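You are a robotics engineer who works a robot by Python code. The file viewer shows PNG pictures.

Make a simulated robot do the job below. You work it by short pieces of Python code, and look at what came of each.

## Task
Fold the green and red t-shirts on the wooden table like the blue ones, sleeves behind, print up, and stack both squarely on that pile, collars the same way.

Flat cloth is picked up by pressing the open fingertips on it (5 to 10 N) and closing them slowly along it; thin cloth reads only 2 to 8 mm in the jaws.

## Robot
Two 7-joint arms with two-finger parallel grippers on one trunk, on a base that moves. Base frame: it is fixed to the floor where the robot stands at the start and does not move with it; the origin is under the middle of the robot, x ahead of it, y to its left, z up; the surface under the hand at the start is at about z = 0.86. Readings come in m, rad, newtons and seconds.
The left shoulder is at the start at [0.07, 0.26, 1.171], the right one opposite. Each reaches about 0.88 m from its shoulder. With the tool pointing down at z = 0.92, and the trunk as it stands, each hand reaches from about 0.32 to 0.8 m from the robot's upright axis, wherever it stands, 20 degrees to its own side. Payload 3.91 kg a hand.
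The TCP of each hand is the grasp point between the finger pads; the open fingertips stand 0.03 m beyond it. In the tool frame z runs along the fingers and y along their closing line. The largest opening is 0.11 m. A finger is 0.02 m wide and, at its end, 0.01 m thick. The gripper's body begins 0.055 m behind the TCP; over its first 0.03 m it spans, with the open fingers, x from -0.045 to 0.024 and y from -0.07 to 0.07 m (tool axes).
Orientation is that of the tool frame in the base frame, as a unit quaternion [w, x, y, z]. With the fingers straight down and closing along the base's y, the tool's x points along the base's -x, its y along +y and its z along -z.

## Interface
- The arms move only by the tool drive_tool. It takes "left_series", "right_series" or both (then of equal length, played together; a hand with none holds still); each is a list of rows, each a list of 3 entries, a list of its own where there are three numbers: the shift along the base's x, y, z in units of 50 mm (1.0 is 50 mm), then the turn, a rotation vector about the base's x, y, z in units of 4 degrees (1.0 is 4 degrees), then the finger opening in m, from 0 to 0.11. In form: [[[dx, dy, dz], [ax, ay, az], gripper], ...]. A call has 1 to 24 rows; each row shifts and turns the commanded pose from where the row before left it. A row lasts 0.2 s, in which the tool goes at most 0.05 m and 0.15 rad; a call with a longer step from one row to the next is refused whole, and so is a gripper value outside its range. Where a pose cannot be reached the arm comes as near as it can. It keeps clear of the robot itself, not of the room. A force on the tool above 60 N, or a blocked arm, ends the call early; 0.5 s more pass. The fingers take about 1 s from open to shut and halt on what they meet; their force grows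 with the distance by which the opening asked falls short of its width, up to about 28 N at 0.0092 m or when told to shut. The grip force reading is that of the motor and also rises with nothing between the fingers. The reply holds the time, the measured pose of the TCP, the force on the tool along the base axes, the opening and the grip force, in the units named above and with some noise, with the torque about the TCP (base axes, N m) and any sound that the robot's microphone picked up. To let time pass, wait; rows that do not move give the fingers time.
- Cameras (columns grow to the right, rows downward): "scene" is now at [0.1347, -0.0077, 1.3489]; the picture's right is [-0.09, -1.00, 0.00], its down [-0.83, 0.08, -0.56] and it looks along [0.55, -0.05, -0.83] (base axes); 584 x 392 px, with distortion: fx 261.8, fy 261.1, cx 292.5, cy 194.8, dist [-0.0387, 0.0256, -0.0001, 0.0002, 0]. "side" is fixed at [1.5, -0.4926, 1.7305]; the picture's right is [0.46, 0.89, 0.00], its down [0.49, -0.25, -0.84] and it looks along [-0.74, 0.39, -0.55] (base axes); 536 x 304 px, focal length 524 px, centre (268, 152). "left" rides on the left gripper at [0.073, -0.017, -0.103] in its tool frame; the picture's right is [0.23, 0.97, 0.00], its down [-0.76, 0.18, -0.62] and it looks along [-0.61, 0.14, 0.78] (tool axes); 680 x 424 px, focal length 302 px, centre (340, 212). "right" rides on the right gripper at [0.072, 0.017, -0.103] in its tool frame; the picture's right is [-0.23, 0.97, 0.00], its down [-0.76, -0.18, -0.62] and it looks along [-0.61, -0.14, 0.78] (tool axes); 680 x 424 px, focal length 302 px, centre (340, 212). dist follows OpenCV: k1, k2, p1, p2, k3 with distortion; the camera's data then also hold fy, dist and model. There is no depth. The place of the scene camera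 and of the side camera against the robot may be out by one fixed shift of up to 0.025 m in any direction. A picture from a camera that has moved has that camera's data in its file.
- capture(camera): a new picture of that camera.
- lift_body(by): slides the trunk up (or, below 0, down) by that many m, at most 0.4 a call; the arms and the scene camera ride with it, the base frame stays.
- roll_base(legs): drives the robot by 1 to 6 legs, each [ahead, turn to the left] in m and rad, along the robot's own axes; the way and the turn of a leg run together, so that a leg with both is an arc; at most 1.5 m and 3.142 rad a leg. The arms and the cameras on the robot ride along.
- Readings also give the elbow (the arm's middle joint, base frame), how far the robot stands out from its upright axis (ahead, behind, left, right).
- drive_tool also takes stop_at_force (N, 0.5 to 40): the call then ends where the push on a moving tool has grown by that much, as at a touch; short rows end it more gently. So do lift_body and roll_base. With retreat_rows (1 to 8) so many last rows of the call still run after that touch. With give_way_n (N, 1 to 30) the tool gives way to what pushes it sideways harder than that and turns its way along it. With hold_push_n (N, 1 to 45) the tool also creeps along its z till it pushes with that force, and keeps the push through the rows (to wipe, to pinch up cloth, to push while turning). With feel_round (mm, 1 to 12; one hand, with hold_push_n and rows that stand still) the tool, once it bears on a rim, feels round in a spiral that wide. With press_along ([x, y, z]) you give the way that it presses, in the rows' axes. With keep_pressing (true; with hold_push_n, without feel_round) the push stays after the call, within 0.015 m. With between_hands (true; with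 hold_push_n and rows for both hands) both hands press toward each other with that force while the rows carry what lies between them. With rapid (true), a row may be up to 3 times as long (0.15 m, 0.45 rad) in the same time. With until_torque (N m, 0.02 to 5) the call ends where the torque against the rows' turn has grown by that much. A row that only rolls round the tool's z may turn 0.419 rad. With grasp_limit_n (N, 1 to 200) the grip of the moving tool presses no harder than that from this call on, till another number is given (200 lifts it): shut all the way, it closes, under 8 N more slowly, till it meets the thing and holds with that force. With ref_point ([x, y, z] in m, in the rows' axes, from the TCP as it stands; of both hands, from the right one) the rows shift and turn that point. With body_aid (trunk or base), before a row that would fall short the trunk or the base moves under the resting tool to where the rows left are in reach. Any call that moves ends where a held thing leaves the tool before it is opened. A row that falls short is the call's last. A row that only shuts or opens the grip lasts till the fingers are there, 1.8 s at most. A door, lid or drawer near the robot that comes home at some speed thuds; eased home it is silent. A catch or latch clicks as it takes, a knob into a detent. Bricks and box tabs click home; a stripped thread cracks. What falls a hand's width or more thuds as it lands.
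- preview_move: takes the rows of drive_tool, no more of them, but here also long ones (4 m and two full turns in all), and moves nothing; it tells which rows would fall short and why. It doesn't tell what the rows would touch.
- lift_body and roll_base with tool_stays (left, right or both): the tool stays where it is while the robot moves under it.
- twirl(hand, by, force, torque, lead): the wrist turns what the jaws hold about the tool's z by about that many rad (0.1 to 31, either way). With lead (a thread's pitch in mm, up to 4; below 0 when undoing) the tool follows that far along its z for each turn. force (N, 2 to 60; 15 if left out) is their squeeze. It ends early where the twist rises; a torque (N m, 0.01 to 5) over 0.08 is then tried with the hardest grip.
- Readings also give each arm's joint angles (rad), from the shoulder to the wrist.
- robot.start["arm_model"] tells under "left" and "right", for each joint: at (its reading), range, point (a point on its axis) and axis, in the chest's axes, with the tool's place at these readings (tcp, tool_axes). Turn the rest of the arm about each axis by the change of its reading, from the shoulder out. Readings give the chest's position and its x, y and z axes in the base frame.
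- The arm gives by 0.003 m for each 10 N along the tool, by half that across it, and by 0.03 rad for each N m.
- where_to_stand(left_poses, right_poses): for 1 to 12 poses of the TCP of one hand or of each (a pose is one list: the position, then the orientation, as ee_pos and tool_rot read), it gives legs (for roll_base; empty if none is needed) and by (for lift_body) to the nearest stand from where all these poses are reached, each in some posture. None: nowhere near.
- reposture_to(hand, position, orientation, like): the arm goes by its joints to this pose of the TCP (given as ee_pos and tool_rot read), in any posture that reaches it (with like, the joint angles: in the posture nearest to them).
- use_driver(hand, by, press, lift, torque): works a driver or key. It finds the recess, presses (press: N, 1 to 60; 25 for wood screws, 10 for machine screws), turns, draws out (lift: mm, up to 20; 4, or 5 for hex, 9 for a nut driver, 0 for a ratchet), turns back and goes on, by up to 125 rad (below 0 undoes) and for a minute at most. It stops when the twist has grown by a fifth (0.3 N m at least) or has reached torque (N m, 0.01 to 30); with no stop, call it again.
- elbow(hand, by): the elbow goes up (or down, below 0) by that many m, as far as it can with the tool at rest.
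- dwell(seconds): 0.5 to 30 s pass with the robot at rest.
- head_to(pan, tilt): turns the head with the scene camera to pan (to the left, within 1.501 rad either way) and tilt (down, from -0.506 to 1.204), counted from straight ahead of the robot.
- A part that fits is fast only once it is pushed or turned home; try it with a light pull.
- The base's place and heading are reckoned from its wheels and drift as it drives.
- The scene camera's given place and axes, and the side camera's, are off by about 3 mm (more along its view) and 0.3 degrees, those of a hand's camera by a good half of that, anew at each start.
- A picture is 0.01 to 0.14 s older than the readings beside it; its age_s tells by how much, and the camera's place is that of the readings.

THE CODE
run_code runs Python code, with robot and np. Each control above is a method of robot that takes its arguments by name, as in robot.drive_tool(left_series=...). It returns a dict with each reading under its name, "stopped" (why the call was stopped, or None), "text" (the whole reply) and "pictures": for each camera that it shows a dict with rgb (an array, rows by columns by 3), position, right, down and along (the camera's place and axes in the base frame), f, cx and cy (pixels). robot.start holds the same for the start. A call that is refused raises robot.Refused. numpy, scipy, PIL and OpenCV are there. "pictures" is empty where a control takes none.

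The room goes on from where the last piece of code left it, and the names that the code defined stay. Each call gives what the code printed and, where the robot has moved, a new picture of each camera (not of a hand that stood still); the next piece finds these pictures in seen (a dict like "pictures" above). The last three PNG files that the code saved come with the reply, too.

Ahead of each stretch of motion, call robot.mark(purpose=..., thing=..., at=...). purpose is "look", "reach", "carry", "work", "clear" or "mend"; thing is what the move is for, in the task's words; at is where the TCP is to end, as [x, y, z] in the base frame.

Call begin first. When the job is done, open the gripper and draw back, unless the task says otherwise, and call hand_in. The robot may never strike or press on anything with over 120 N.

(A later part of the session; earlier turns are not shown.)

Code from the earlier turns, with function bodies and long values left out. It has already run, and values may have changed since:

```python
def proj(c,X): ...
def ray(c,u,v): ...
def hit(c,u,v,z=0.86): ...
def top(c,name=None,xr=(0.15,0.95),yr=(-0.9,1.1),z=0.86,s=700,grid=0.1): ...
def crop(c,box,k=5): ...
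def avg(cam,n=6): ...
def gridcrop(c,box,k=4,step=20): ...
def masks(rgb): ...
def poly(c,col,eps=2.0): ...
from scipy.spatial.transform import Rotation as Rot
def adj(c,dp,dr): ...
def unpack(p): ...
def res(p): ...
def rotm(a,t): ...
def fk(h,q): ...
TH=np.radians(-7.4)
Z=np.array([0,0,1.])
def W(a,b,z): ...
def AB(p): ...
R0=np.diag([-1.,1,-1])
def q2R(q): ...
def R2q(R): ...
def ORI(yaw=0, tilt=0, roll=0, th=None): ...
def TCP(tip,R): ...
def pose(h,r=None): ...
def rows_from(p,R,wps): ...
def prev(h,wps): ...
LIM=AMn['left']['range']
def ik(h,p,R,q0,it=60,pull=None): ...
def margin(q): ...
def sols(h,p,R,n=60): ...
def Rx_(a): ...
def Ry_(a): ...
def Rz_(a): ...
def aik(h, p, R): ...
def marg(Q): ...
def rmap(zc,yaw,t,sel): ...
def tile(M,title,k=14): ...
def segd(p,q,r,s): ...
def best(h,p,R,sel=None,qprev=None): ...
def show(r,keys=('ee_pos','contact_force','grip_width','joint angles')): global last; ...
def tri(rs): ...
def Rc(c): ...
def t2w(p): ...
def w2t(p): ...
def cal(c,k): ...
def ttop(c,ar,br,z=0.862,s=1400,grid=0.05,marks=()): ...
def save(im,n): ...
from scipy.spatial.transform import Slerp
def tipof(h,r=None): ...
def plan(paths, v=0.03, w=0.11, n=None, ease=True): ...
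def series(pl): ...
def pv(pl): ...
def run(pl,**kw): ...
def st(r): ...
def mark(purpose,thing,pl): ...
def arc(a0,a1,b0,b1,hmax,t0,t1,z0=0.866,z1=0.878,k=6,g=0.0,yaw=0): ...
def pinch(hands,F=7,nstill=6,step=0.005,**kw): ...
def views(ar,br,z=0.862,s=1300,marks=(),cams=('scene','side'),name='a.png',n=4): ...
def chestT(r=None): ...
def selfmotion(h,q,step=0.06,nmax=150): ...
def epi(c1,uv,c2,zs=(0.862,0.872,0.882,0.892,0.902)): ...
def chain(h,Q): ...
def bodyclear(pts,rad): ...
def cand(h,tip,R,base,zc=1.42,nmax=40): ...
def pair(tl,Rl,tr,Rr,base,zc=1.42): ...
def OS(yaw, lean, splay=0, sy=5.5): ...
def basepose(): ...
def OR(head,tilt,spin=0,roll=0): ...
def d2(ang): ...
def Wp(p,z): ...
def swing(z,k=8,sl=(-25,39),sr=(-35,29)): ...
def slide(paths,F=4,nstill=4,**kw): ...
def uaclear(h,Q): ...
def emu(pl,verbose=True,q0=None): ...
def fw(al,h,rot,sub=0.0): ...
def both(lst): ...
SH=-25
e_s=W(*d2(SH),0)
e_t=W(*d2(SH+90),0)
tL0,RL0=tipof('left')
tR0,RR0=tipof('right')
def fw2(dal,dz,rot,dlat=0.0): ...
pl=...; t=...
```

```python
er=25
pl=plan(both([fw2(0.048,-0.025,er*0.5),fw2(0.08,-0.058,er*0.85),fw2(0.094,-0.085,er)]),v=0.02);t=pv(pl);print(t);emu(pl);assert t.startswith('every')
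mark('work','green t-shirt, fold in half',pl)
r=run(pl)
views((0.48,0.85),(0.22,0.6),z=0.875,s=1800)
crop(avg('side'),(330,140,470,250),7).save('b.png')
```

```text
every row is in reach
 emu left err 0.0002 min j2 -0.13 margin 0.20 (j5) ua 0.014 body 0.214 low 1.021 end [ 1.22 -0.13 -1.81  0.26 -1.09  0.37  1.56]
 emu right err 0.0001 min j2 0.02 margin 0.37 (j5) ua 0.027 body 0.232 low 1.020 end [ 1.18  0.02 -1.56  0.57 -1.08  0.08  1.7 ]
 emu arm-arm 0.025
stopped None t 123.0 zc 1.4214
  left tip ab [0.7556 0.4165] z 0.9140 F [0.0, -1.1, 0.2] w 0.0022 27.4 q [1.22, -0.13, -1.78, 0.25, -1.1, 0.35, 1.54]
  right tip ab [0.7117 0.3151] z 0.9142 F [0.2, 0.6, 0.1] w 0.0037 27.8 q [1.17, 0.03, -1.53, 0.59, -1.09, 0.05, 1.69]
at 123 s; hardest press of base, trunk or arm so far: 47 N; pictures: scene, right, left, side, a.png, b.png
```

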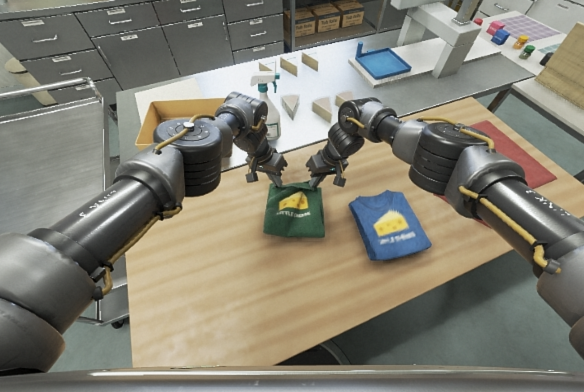

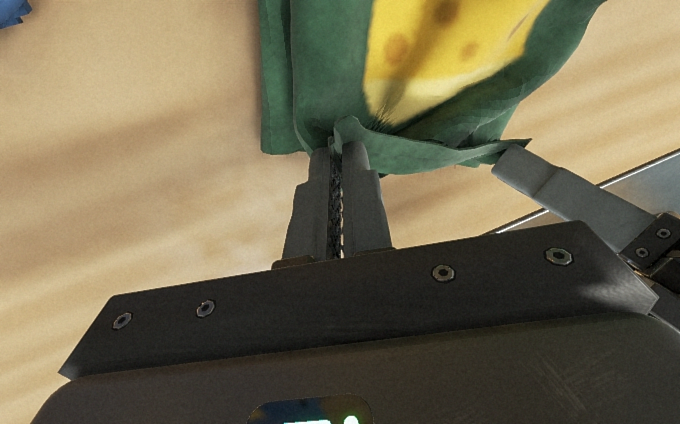

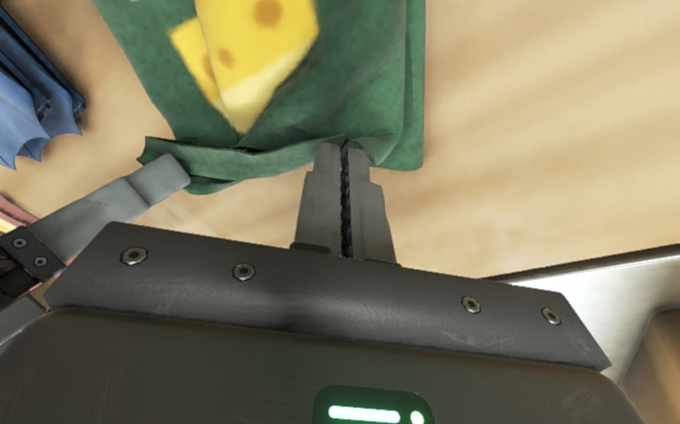

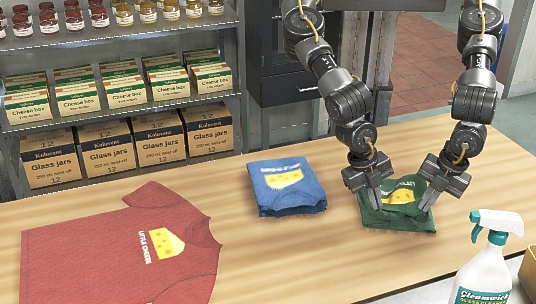

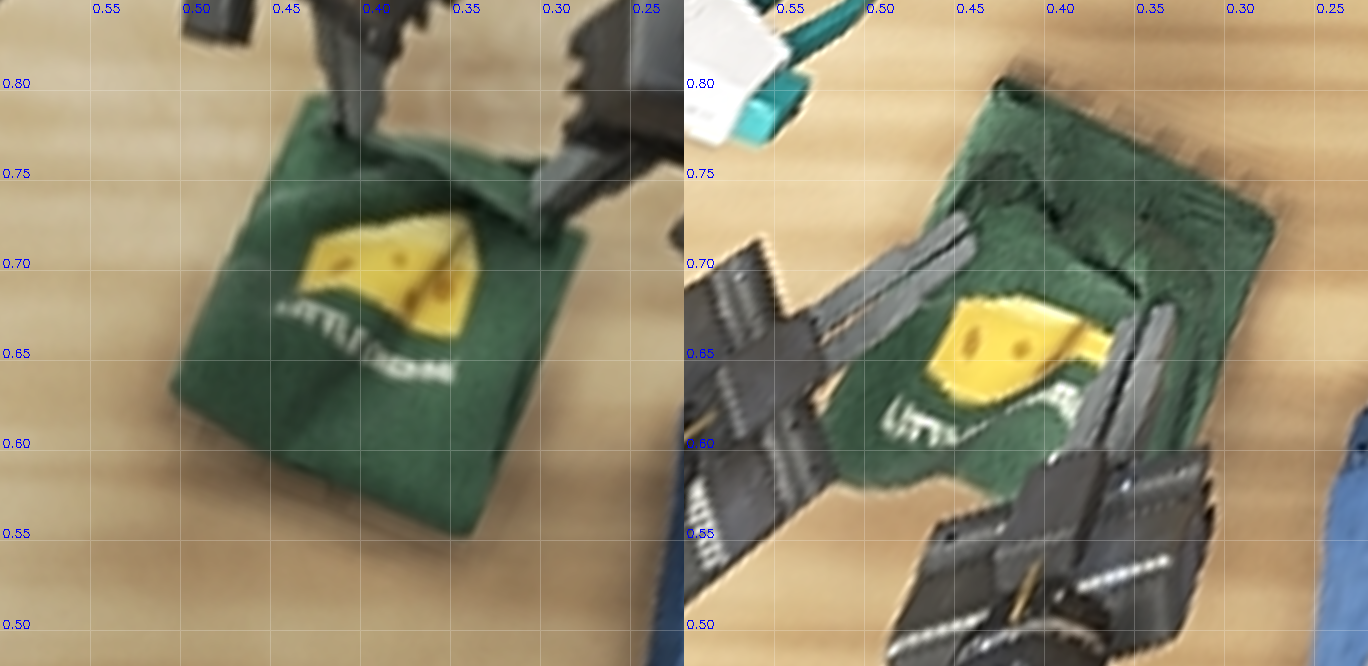

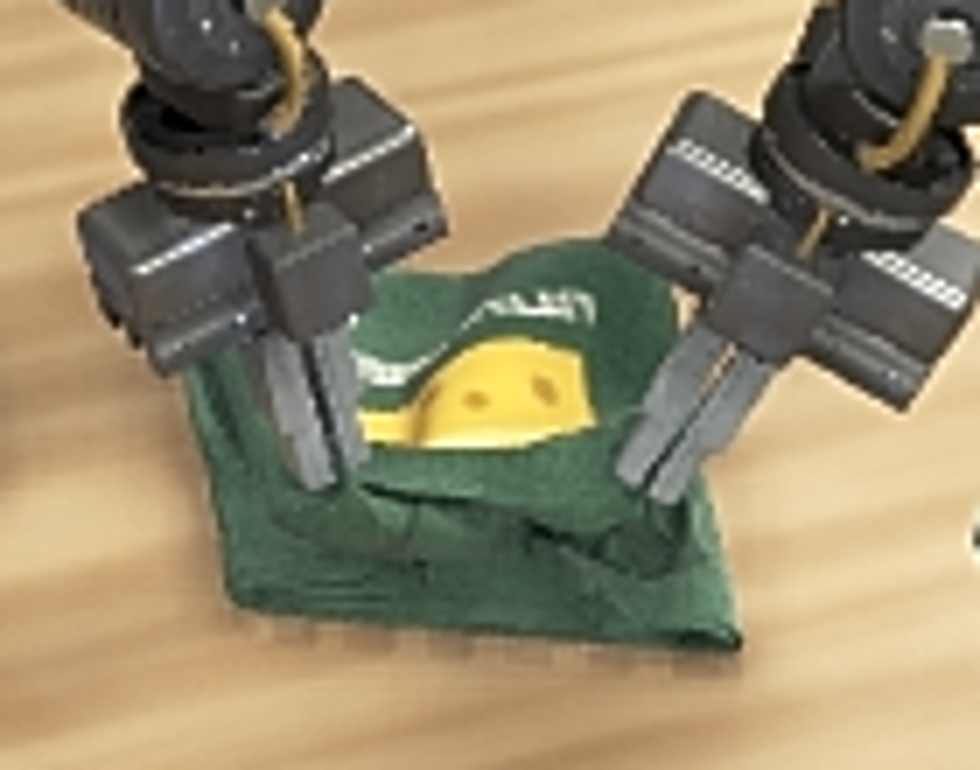

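```python
# fw2 offsets are from along=0.288, h=0.136
pl=plan(both([fw2(0.04,-0.03,12),fw2(-0.04,0.0,2),fw2(-0.115,-0.008,-4),fw2(-0.12,-0.025,-4),fw2(-0.05,-0.028,4),fw2(0.01,-0.05,16),fw2(0.042,-0.08,28)]),v=0.028);t=pv(pl);print(len(pl['left']),t);emu(pl)
if t.startswith('every'):
    mark('mend','green t-shirt, half fold too far on',pl)
    r=run(pl)
    views((0.48,0.85),(0.22,0.6),z=0.875,s=1800)
    crop(avg('side'),(330,140,470,250),7).save('b.png')
```

```text
19 every row is in reach
 emu left err 0.3676 min j2 -0.11 margin 0.00 (j3) ua 0.017 body 0.148 low 1.095 end [ 1.63 -0.11 -2.57  1.14  0.15  0.63 -3.  ]
 emu right err 0.0002 min j2 0.14 margin 0.06 (j5) ua 0.037 body 0.151 low 1.023 end [ 1.12  0.15 -1.45  0.92 -1.16 -0.09  1.86]
 emu arm-arm -0.044
stopped None t 128.0 zc 1.4205
  left tip ab [0.7099 0.4382] z 0.9189 F [0.0, -0.7, 0.3] w 0.0022 28.2 q [1.14, 0.11, -1.42, 0.79, -1.24, -0.07, 1.68]
  right tip ab [0.6662 0.3366] z 0.9187 F [0.1, 0.4, 0.1] w 0.0035 28.0 q [1.19, 0.15, -1.62, 0.96, -1.07, 0.04, 1.96]
at 129 s; hardest press of base, trunk or arm so far: 47 N; pictures: scene, right, left, side, a.png, b.png
```

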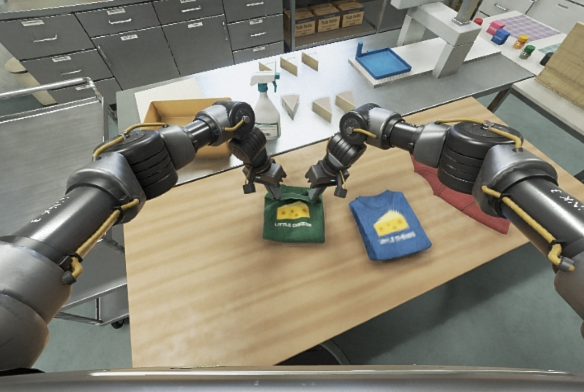

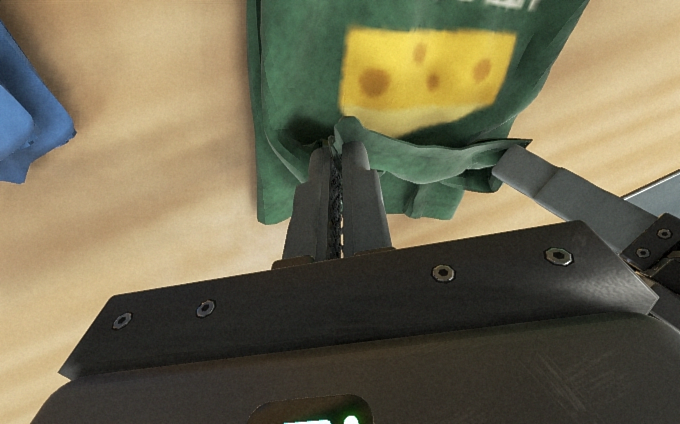

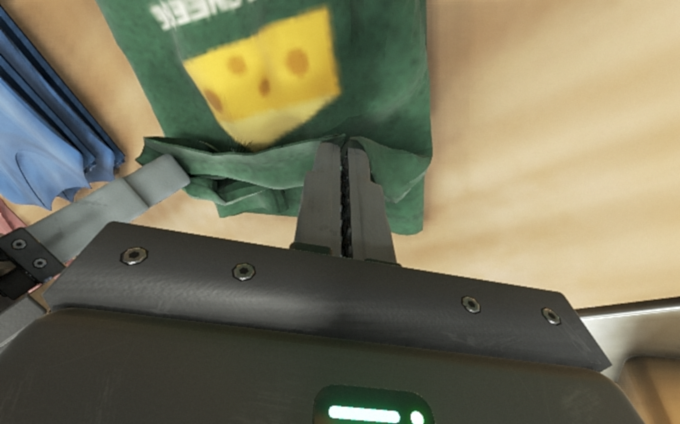

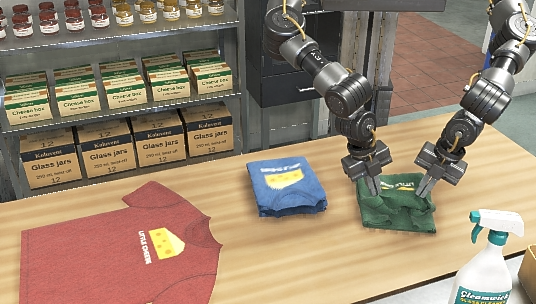

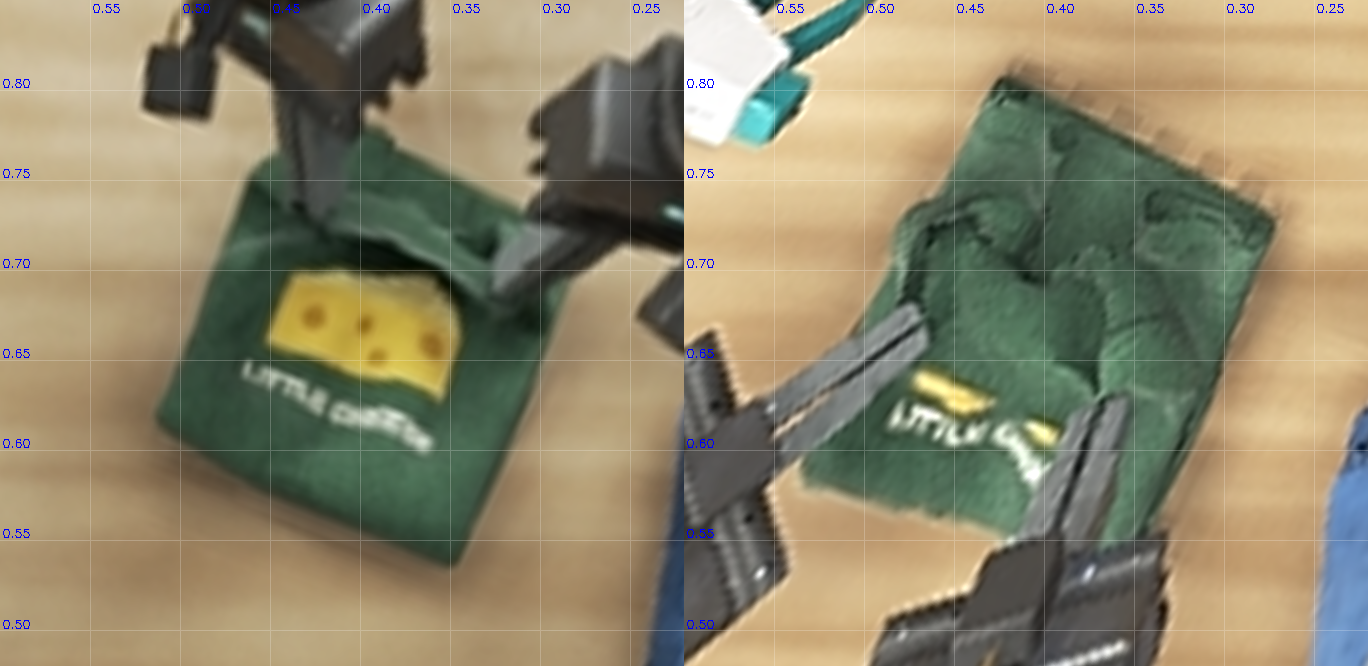

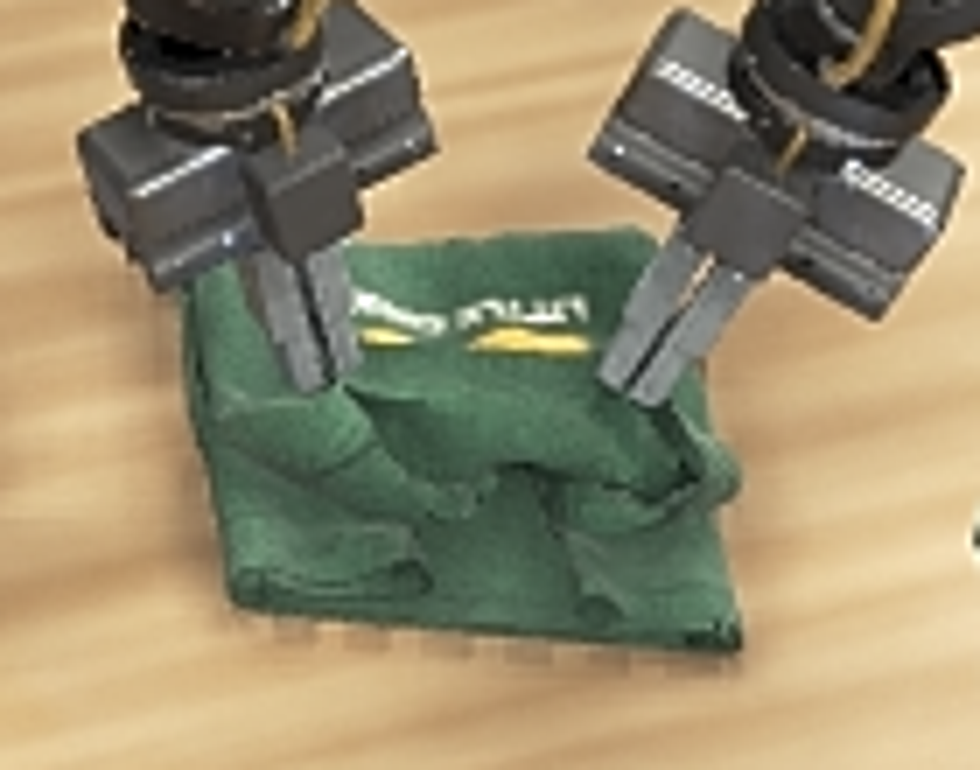

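```python
tL0,RL0=tipof('left');tR0,RR0=tipof('right')
def fw3(dal,dz,rot,g,dlat=0.0):
    M=rotm(e_t,np.radians(rot));o=e_s*dal+Z*dz
    return (tL0+o+e_t*dlat,M@RL0,g),(tR0+o-e_t*dlat,M@RR0,g)
pl=plan(both([fw3(0.008,0.0,1,0.0),fw3(0.012,0.002,1,0.022,0.002),fw3(0.0,0.022,-10,0.026,0.004),fw3(-0.05,0.022,-34,0.026,0.004)]),v=0.02);t=pv(pl);print(len(pl['left']),t);emu(pl)
if t.startswith('every'):
    mark('clear','green t-shirt, collar',pl)
    r=run(pl)
    views((0.48,0.85),(0.22,0.6),z=0.875,s=1800)
    crop(avg('side'),(330,140,470,250),7).save('b.png')
```

```text
9 every row is in reach
 emu left err 0.0001 min j2 0.04 margin 0.22 (j5) ua 0.029 body 0.235 low 1.026 end [ 0.89  0.49 -1.42  1.77 -0.74 -0.82  1.7 ]
 emu right err 0.0001 min j2 0.11 margin 0.38 (j5) ua 0.036 body 0.248 low 1.024 end [ 1.06  0.41 -1.71  1.77 -0.66 -0.86  1.99]
 emu arm-arm 0.026
stopped None t 130.9 zc 1.4199
  left tip ab [0.6668 0.4628] z 0.9400 F [1.5, -1.2, -1.1] w 0.0251 0.2 q [0.91, 0.5, -1.46, 1.77, -0.73, -0.81, 1.72]
  right tip ab [0.6195 0.3534] z 0.9395 F [0.2, -0.4, 0.1] w 0.0266 0.0 q [1.07, 0.41, -1.72, 1.77, -0.67, -0.86, 2.01]
at 131 s; hardest press of base, trunk or arm so far: 47 N; pictures: scene, right, left, side, a.png, b.png
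```

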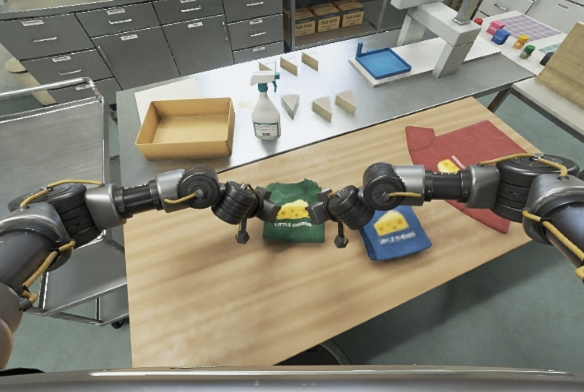

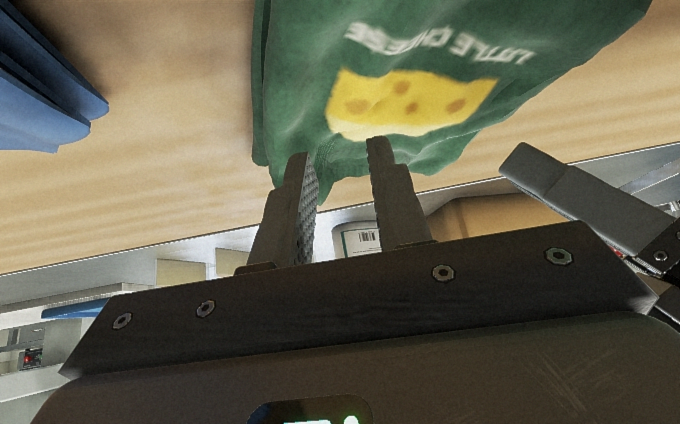

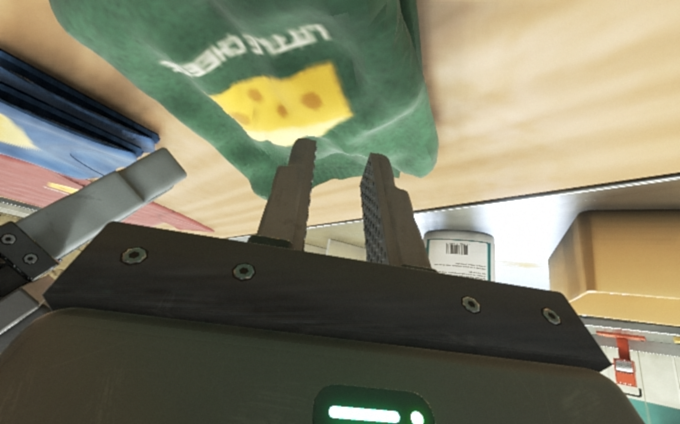

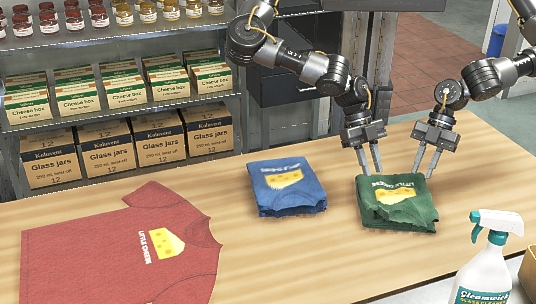

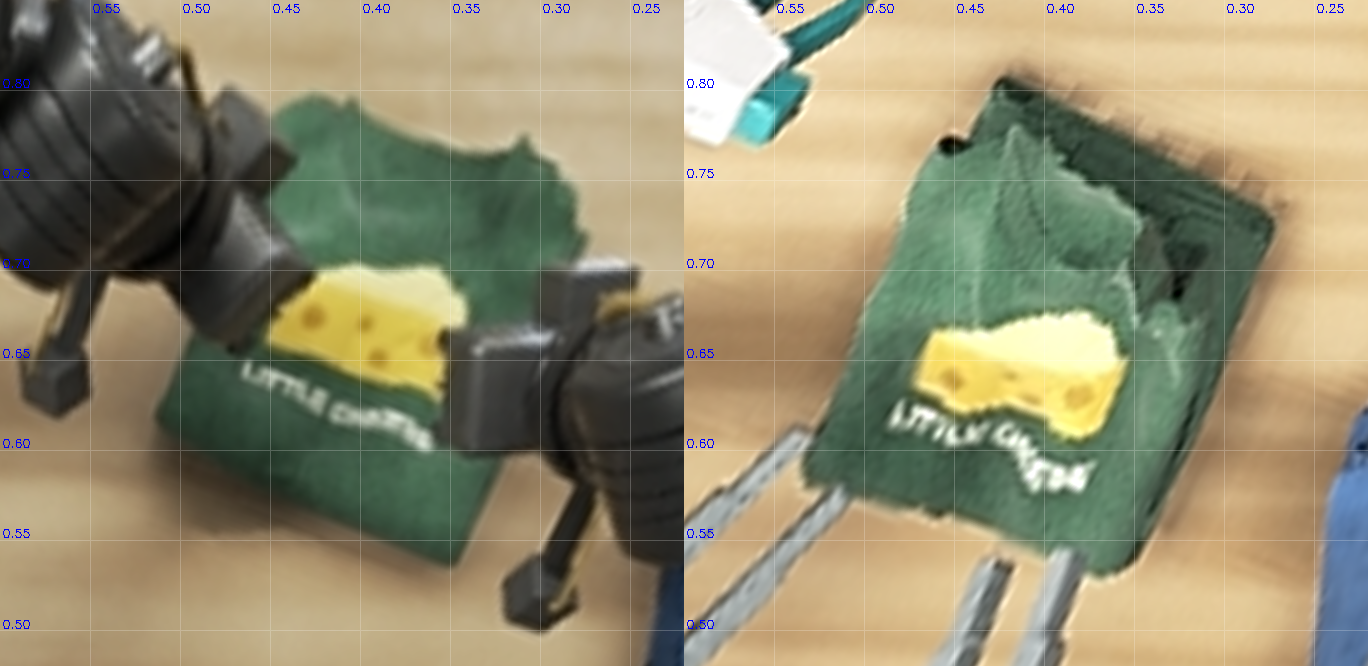

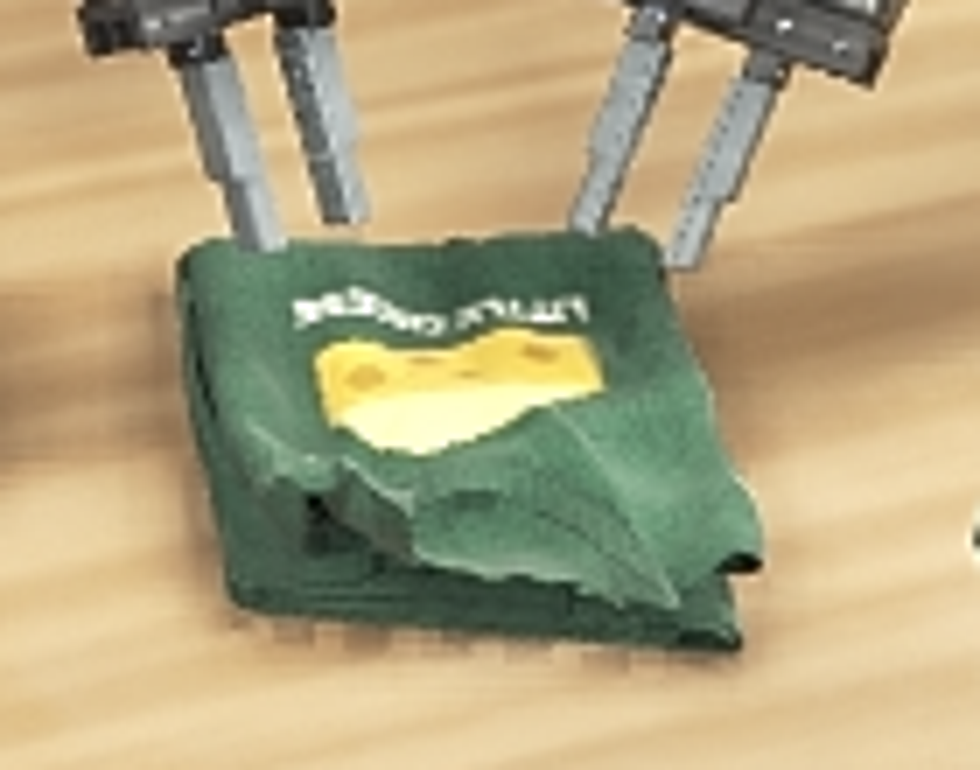

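```python
PH=-23.0;H0=np.array([0.764,0.349])
def PK(o,head,s,t,z): return Wp(o+d2(head)*s+d2(head+90)*t,z)
def GR2(head,tilt,lean=9,yin=8):
    # both tools: lean outward, slight inward yaw, then forward tilt about the common lateral axis
    out=[]
    for sg in (1,-1):
        out.append(rotm(Z,TH+np.radians(head))@rotm([0,1,0],-np.radians(tilt))@rotm([1,0,0],-sg*np.radians(lean))@rotm(Z,-sg*np.radians(yin))@R0)
    return out
def hold(o,head,s,z,tilt,gl=0.0,gr=0.0,tl=0.078,tr=-0.069,**kw):
    Rl,Rr=GR2(head,tilt,**kw);return (PK(o,head,s,tl,z),Rl,gl),(PK(o,head,s,tr,z),Rr,gr)
appr=[hold(H0,PH,-0.065,0.935,20,0.056,0.05),hold(H0,PH,-0.052,0.885,12,0.056,0.05)]
lift=[hold(H0,PH,-0.052,0.868,12),hold(H0,PH,-0.06,0.92,28),hold(H0,PH,-0.11,1.01,52),hold(H0,PH,-0.15,1.09,68)]
pl=plan(both(appr+lift));print(pv(pl));qs=emu(pl)
PC=np.array([0.408,0.163]);PD=-7.1
def emu_at(base,paths,q0,zc=1.4205):
    # base=(a,b,heading); paths: hand->list of (tip,R,g)
    Rb=rotm(Z,TH+np.radians(base[2]));o=W(base[0],base[1],zc);out={}
    for h,w_ in paths.items():
        q=np.array(q0[h]);p0,R_,_,_=fk(h,q);P0=Rb@p0+o;R_=Rb@R_;prevp=(P0+0.03*R_[:,2],R_);qs=[];worst=0
        for tip,R,g in w_:
            sl=Slerp([0,1],Rot.from_matrix([prevp[1],R]))
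            for f in np.linspace(0.125,1,8):
                Rf=sl(f).as_matrix();q,e=ik(h,Rb.T@(TCP(prevp[0]+(tip-prevp[0])*f,Rf)-o),Rb.T@Rf,q,30);qs.append(q);worst=max(worst,e)
            prevp=(tip,R)
        qs=np.array(qs);out[h]=qs;pts,rad=chain(h,qs)
        print('  ',h,'err %.4f'%worst,'margin %.2f (j%d)'%(marg(qs).min(),np.minimum(qs-LIM[:,0],LIM[:,1]-qs).min(0).argmin()+1),'ua %.3f'%uaclear(h,qs).min(),'body %.3f'%bodyclear(pts[:,2:],rad[2:]).min(),'low %.3f'%((pts[:,:8,2]-rad[:8]).min()+zc),'end',qs[-1].round(2))
    if len(out)==2:
        a,ra=chain('left',out['left']);b,rb=chain('right',out['right'])
        print('   arm-arm %.3f'%(np.linalg.norm(a[:,:,None]-b[:,None],axis=-1)-ra[:,None]-rb[None]).min())
    return out
lay=both([hold(PC,PD,0.02,1.08,62),hold(PC,PD,0.09,1.01,45),hold(PC,PD,0.145,0.945,25),hold(PC,PD,0.158,0.905,12)])
q0={h:qs[h][-1] for h in qs}
for base in [(0.152,0.584,-45),(0.152,0.584,-55),(0.15,0.45,-38),(0.06,0.28,-16)]:
    print(base);emu_at(base,lay,q0)
```

```text
every row is in reach
 emu left err 0.0036 min j2 0.09 margin 0.00 (j3) ua 0.035 body 0.148 low 0.977 end [ 1.59  0.09 -2.57  2.2  -0.08 -1.71  2.51]
 emu right err 0.0002 min j2 0.15 margin 0.22 (j6) ua 0.038 body 0.142 low 0.977 end [ 1.33  0.26 -2.14  2.17 -0.4  -1.78  2.38]
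 emu arm-arm 0.023
(0.152, 0.584, -45)
   left err 0.1164 margin 0.00 (j6) ua 0.006 body 0.103 low 1.015 end [ 0.4  -0.09 -0.57  1.4  -0.03 -1.56  1.11]
   right err 0.5844 margin 0.00 (j2) ua -0.033 body 0.084 low 1.014 end [ 1.41 -0.04 -2.57  0.83 -0.36  0.47  2.07]
   arm-arm -0.078
(0.152, 0.584, -55)
   left err 0.1717 margin 0.00 (j6) ua 0.020 body 0.107 low 1.007 end [ 0.3   0.03 -0.47  1.58  0.11 -1.62  1.03]
   right err 0.3844 margin 0.00 (j2) ua -0.012 body 0.116 low 1.022 end [ 1.22 -0.34 -2.57  0.24 -0.19  0.88  2.22]
   arm-arm -0.056
(0.15, 0.45, -38)
   left err 0.2196 margin 0.00 (j6) ua 0.010 body -0.009 low 0.995 end [ 0.2   0.04 -0.65  1.74  0.28 -1.65  0.76]
   right err 0.3266 margin 0.00 (j2) ua -0.012 body 0.090 low 1.014 end [ 1.08  0.22 -1.49  1.21 -1.08 -0.36  1.7 ]
   arm-arm -0.064
(0.06, 0.28, -16)
   left err 0.0907 margin 0.00 (j6) ua 0.010 body 0.019 low 0.996 end [ 0.23 -0.1  -0.48  1.61  0.67 -1.61 -0.17]
   right err 0.0002 margin 0.07 (j4) ua 0.047 body 0.066 low 1.014 end [ 1.04  0.27 -1.49  1.39 -1.1  -0.53  2.17]
   arm-arm 0.013
at 131 s; hardest press of base, trunk or arm so far: 47 N; pictures: scene, side
```

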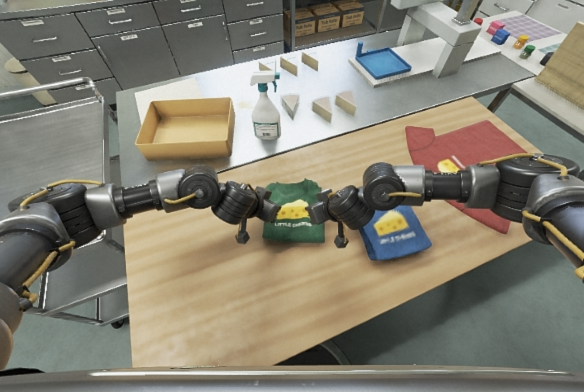

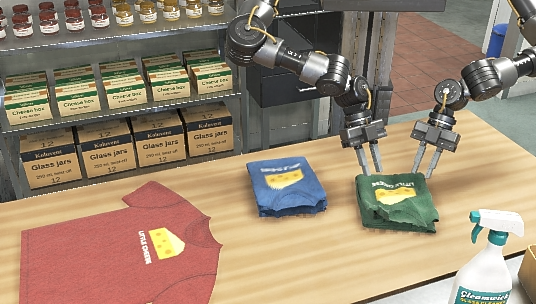

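```python
for tl_,sb,ln in [(50,-0.13,9),(50,-0.13,16),(60,-0.12,16),(40,-0.13,16)]:
    print('tilt',tl_,sb,ln)
    lift=[hold(H0,PH,-0.052,0.868,12),hold(H0,PH,-0.06,0.92,25,lean=ln),hold(H0,PH,-0.10,1.01,tl_-8,lean=ln),hold(H0,PH,sb,1.09,tl_,lean=ln)]
    pl=plan(both(appr+lift));print(pv(pl));qs=emu(pl)
    lay=both([hold(PC,PD,0.04,1.075,tl_,lean=ln),hold(PC,PD,0.10,1.01,tl_-10,lean=ln),hold(PC,PD,0.145,0.945,25),hold(PC,PD,0.158,0.905,12)])
    emu_at((-0.04,0.219,-7),lay,{h:qs[h][-1] for h in qs})
```

```text
tilt 50 -0.13 9
every row is in reach
 emu left err 0.0637 min j2 0.17 margin 0.00 (j5) ua 0.040 body 0.171 low 0.978 end [ 1.38  0.27 -1.8   2.14 -1.47 -1.19  3.  ]
 emu right err 0.1779 min j2 0.04 margin 0.00 (j5) ua 0.030 body 0.157 low 0.978 end [ 1.51  0.04 -2.04  2.12 -1.47 -1.14  3.  ]
 emu arm-arm 0.000
   left err 0.3233 margin 0.00 (j5) ua 0.008 body 0.115 low 1.014 end [ 1.15  0.19 -1.61  1.07 -0.99 -0.34  2.17]
   right err 0.3260 margin 0.00 (j5) ua 0.006 body 0.112 low 1.014 end [ 1.15  0.17 -1.62  1.06 -0.99 -0.34  2.18]
   arm-arm -0.039
tilt 50 -0.13 16
every row is in reach
 emu left err 0.0001 min j2 0.17 margin 0.33 (j4) ua 0.040 body 0.179 low 0.977 end [ 0.98  0.55 -1.32  2.18 -0.95 -1.21  2.19]
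 emu right err 0.0002 min j2 0.15 margin 0.00 (j5) ua 0.038 body 0.171 low 0.977 end [ 1.17  0.36 -1.52  2.15 -1.47 -1.26  2.94]
 emu arm-arm 0.025
   left err 0.0262 margin 0.00 (j5) ua 0.042 body 0.146 low 1.014 end [ 1.1   0.19 -1.5   1.06 -1.03 -0.41  2.1 ]
   right err 0.0369 margin 0.00 (j5) ua 0.041 body 0.145 low 1.014 end [ 1.16  0.17 -1.63  1.06 -0.98 -0.33  2.19]
   arm-arm 0.025
tilt 60 -0.12 16
every row is in reach
 emu left err 0.0002 min j2 0.17 margin 0.36 (j4) ua 0.040 body 0.179 low 0.977 end [ 0.96  0.57 -1.82  2.15  0.82 -1.19  0.78]
 emu right err 0.0170 min j2 0.15 margin 0.00 (j3) ua 0.038 body 0.169 low 0.977 end [ 1.61  0.19 -2.57  2.15  0.52 -1.43  1.96]
 emu arm-arm 0.025
   left err 0.0002 margin 0.00 (j5) ua 0.036 body 0.104 low 1.014 end [ 0.83  0.12 -0.8   1.   -1.18 -0.88  1.66]
   right err 0.0487 margin 0.00 (j3) ua 0.026 body 0.141 low 1.014 end [ 1.41  0.07 -2.27  1.16 -0.63 -0.03  2.62]
   arm-arm 0.025
tilt 40 -0.13 16
every row is in reach
 emu left err 0.0001 min j2 0.17 margin 0.11 (j5) ua 0.040 body 0.199 low 0.977 end [ 1.11  0.48 -1.3   2.13 -1.35 -0.97  2.62]
 emu right err 0.0001 min j2 0.15 margin 0.06 (j7) ua 0.038 body 0.190 low 0.977 end [ 1.28  0.38 -1.55  2.12 -1.38 -0.99  2.94]
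 emu arm-arm 0.025
   left err 0.0002 margin 0.00 (j5) ua 0.042 body 0.162 low 1.014 end [ 1.08  0.19 -1.45  1.05 -1.05 -0.44  2.07]
   right err 0.0135 margin 0.00 (j5) ua 0.041 body 0.162 low 1.014 end [ 1.1   0.18 -1.48  1.04 -1.04 -0.42  2.1 ]
   arm-arm 0.025
at 131 s; hardest press of base, trunk or arm so far: 47 N; pictures: scene, side
```

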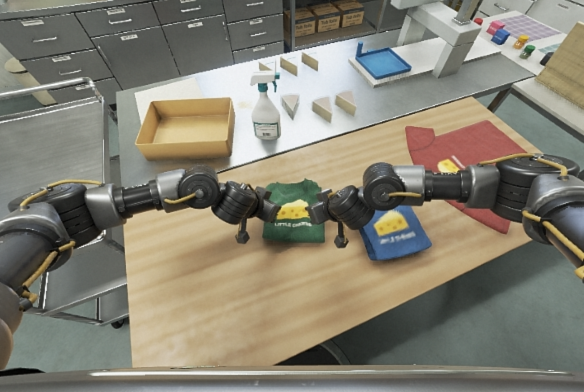

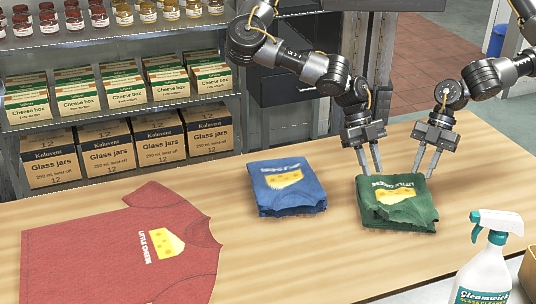

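```python
KW=dict(lean=10,yin=10)
appr=[hold(H0,PH,-0.07,0.94,20,0.056,0.052,**KW),hold(H0,PH,-0.052,0.915,13,0.056,0.052,**KW),hold(H0,PH,-0.052,0.882,12,0.056,0.052,**KW)]
pl=plan(both(appr),v=0.022);t=pv(pl);print(t);emu(pl);assert t.startswith('every')
mark('reach','folded green t-shirt, both sides',pl)
r=run(pl)
crop(avg('side'),(330,140,470,250),7).save('b.png')
```

```text
every row is in reach
 emu left err 0.0000 min j2 0.19 margin 0.37 (j5) ua 0.042 body 0.243 low 0.991 end [ 1.01  0.19 -1.36  0.99 -1.01 -0.46  1.88]
 emu right err 0.0000 min j2 0.17 margin 0.45 (j5) ua 0.040 body 0.246 low 0.991 end [ 1.1   0.17 -1.59  1.03 -0.94 -0.37  2.11]
 emu arm-arm 0.029
stopped None t 133.7 zc 1.4208
  left tip ab [0.7468 0.4412] z 0.8820 F [0.6, -0.6, -0.2] w 0.0561 0.1 q [1.0, 0.19, -1.33, 0.98, -1.02, -0.48, 1.86]
  right tip ab [0.6887 0.3061] z 0.8819 F [0.1, -0.1, 0.0] w 0.0528 0.0 q [1.09, 0.17, -1.58, 1.03, -0.94, -0.38, 2.1]
at 134 s; hardest press of base, trunk or arm so far: 47 N; pictures: scene, right, left, side, b.png
```

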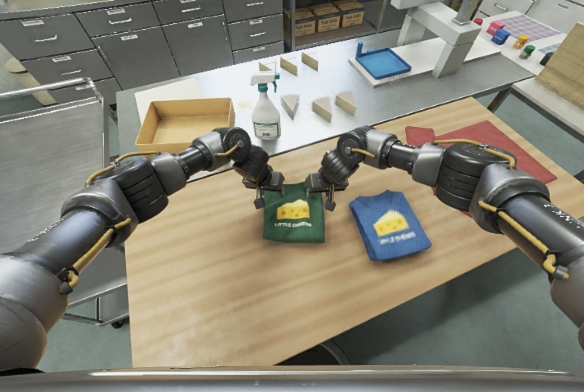

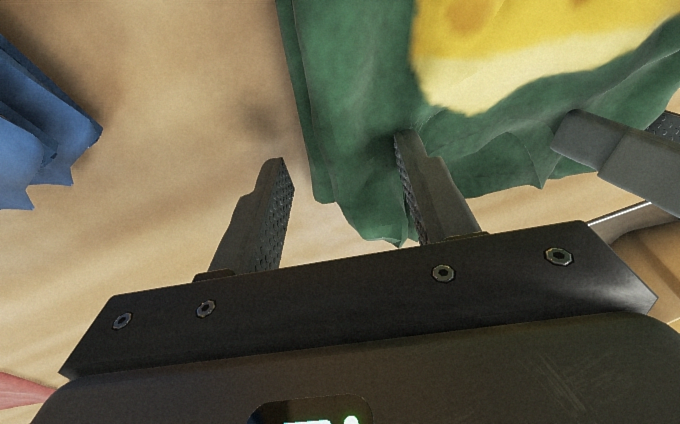

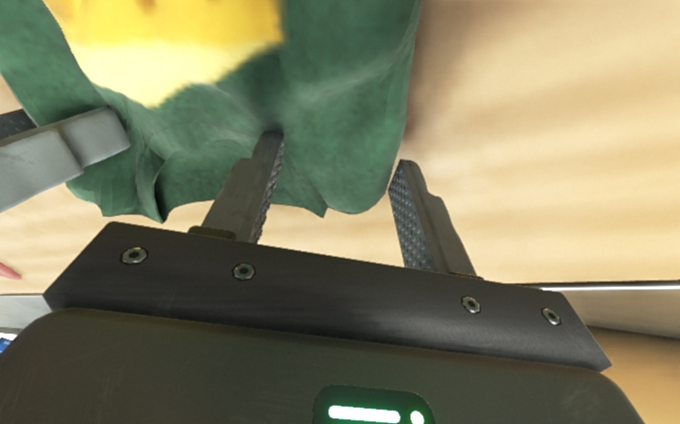

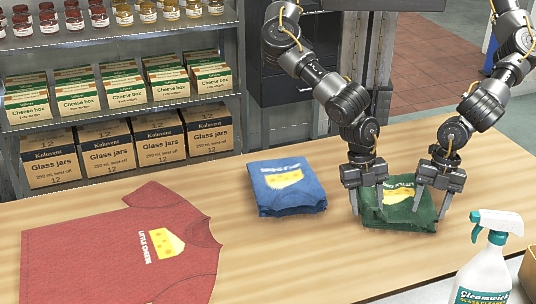

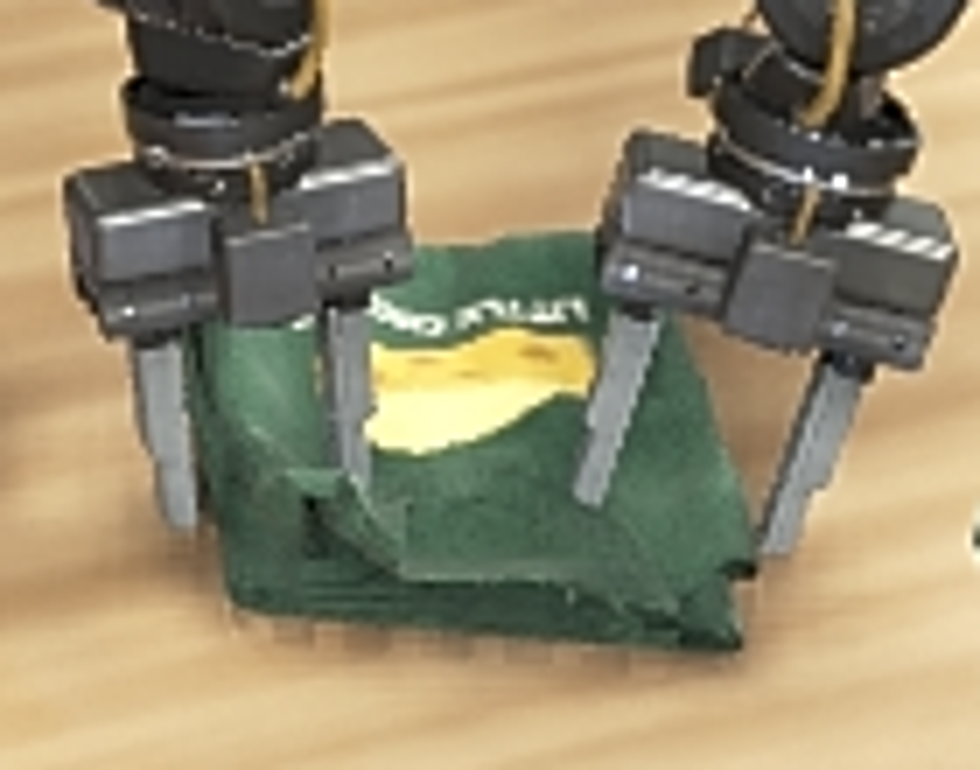

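```python
KW=dict(lean=7,yin=10)
pl=plan(both([hold(H0,PH,-0.052,0.874,12,0.054,0.05,tl=0.077,tr=-0.068,**KW)]),v=0.01);t=pv(pl);print(t);emu(pl);assert t.startswith('every')
mark('reach','folded green t-shirt, both sides',pl)
r=run(pl)
r=pinch(['left','right'],F=8,nstill=4,step=0.011)
crop(avg('side'),(330,140,470,250),7).save('b.png')
```

```text
every row is in reach
 emu left err 0.0000 min j2 0.15 margin 0.45 (j5) ua 0.038 body 0.235 low 0.984 end [ 1.    0.15 -1.36  0.93 -1.02 -0.51  1.86]
 emu right err 0.0000 min j2 0.12 margin 0.50 (j5) ua 0.036 body 0.237 low 0.984 end [ 1.09  0.12 -1.6   0.96 -0.97 -0.4   2.11]
 emu arm-arm 0.015
stopped None t 134.7 zc 1.4208
  left tip ab [0.746  0.4405] z 0.8746 F [0.5, -0.5, 0.1] w 0.053 0.1 q [1.0, 0.15, -1.35, 0.92, -1.02, -0.51, 1.86]
  right tip ab [0.6897 0.3061] z 0.8741 F [0.1, -0.3, 0.0] w 0.0499 0.1 q [1.09, 0.12, -1.59, 0.96, -0.97, -0.39, 2.1]
stopped None t 138.9 zc 1.4209
  left tip ab [0.7432 0.4367] z 0.8684 F [-2.9, -4.9, 8.4] w 0.009 28.0 q [0.99, 0.14, -1.35, 0.91, -0.99, -0.5, 1.83]
  right tip ab [0.6903 0.3113] z 0.8683 F [2.7, 5.9, 8.4] w 0.0068 19.0 q [1.08, 0.11, -1.59, 0.94, -0.94, -0.39, 2.08]
at 140 s; hardest press of base, trunk or arm so far: 47 N; pictures: scene, right, left, side, b.png
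```

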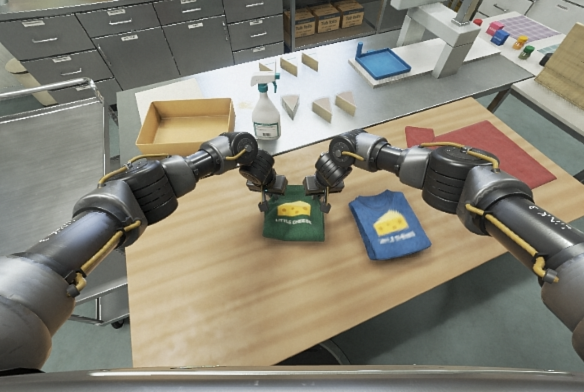

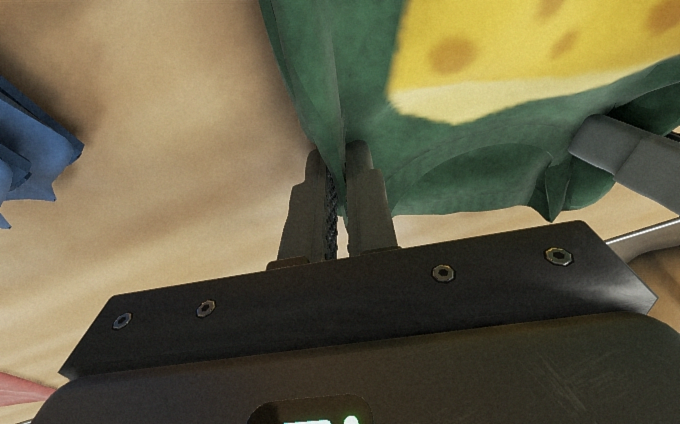

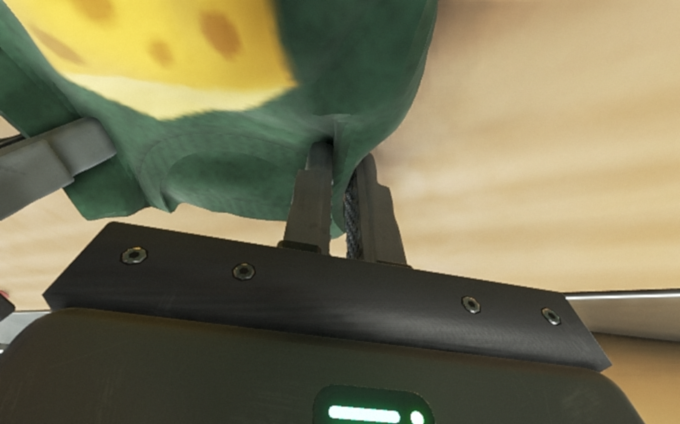

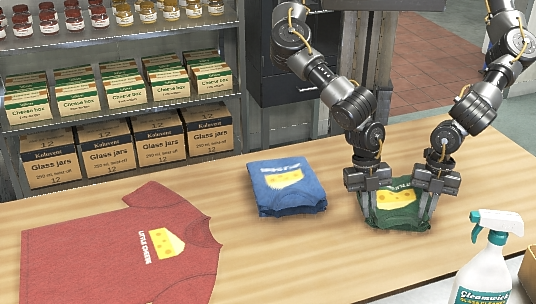

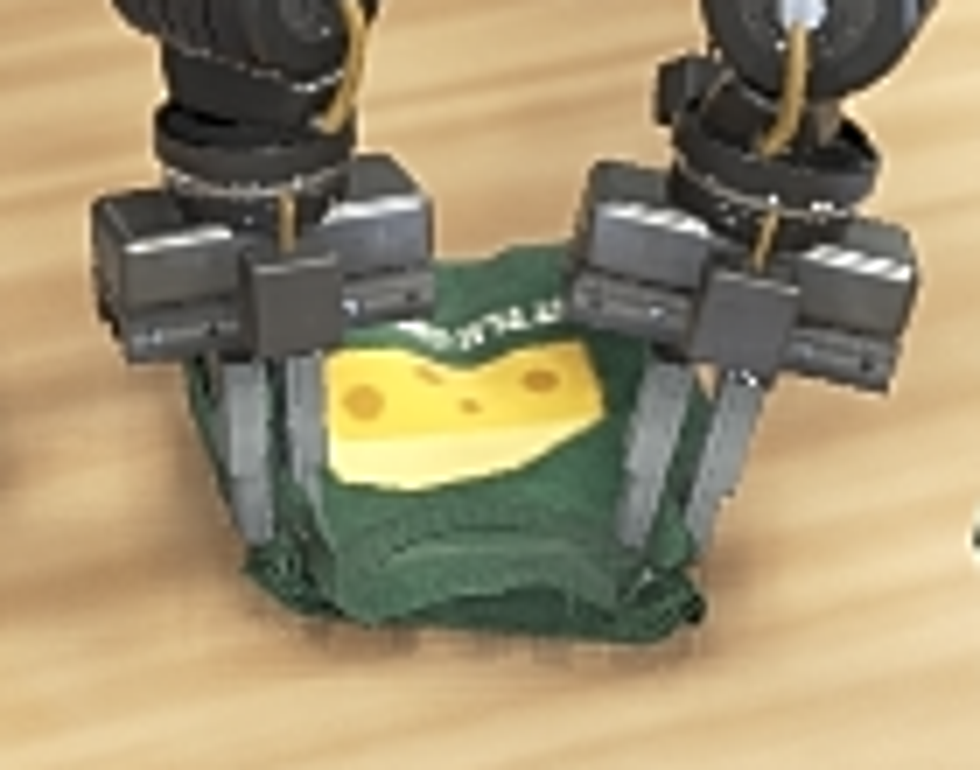

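```python
KW=dict(lean=12,yin=10)
pl=plan(both([hold(H0,PH,-0.053,0.885,15,tl=0.0675,tr=-0.058,lean=9,yin=10),hold(H0,PH,-0.064,0.935,28,tl=0.0675,tr=-0.058,**KW)]),v=0.015);t=pv(pl);print(t);emu(pl);assert t.startswith('every')
mark('carry','folded green t-shirt',pl)
r=run(pl)
crop(avg('side'),(330,130,470,240),7).save('b.png')
```

```text
every row is in reach
 emu left err 0.0000 min j2 0.16 margin 0.48 (j5) ua 0.039 body 0.236 low 0.984 end [ 0.95  0.36 -1.36  1.47 -0.84 -0.76  1.93]
 emu right err 0.0000 min j2 0.13 margin 0.53 (j5) ua 0.037 body 0.238 low 0.984 end [ 1.09  0.31 -1.61  1.47 -0.8  -0.73  2.19]
 emu arm-arm 0.003
stopped None t 143.8 zc 1.4203
  left tip ab [0.733  0.4393] z 0.9307 F [-0.2, -3.5, -1.6] w 0.0088 27.9 q [0.94, 0.36, -1.35, 1.46, -0.85, -0.78, 1.92]
  right tip ab [0.6815 0.3167] z 0.9310 F [1.6, 2.3, -0.5] w 0.0064 17.0 q [1.09, 0.32, -1.61, 1.47, -0.81, -0.73, 2.2]
at 144 s; hardest press of base, trunk or arm so far: 47 N; pictures: scene, right, left, side, b.png
```

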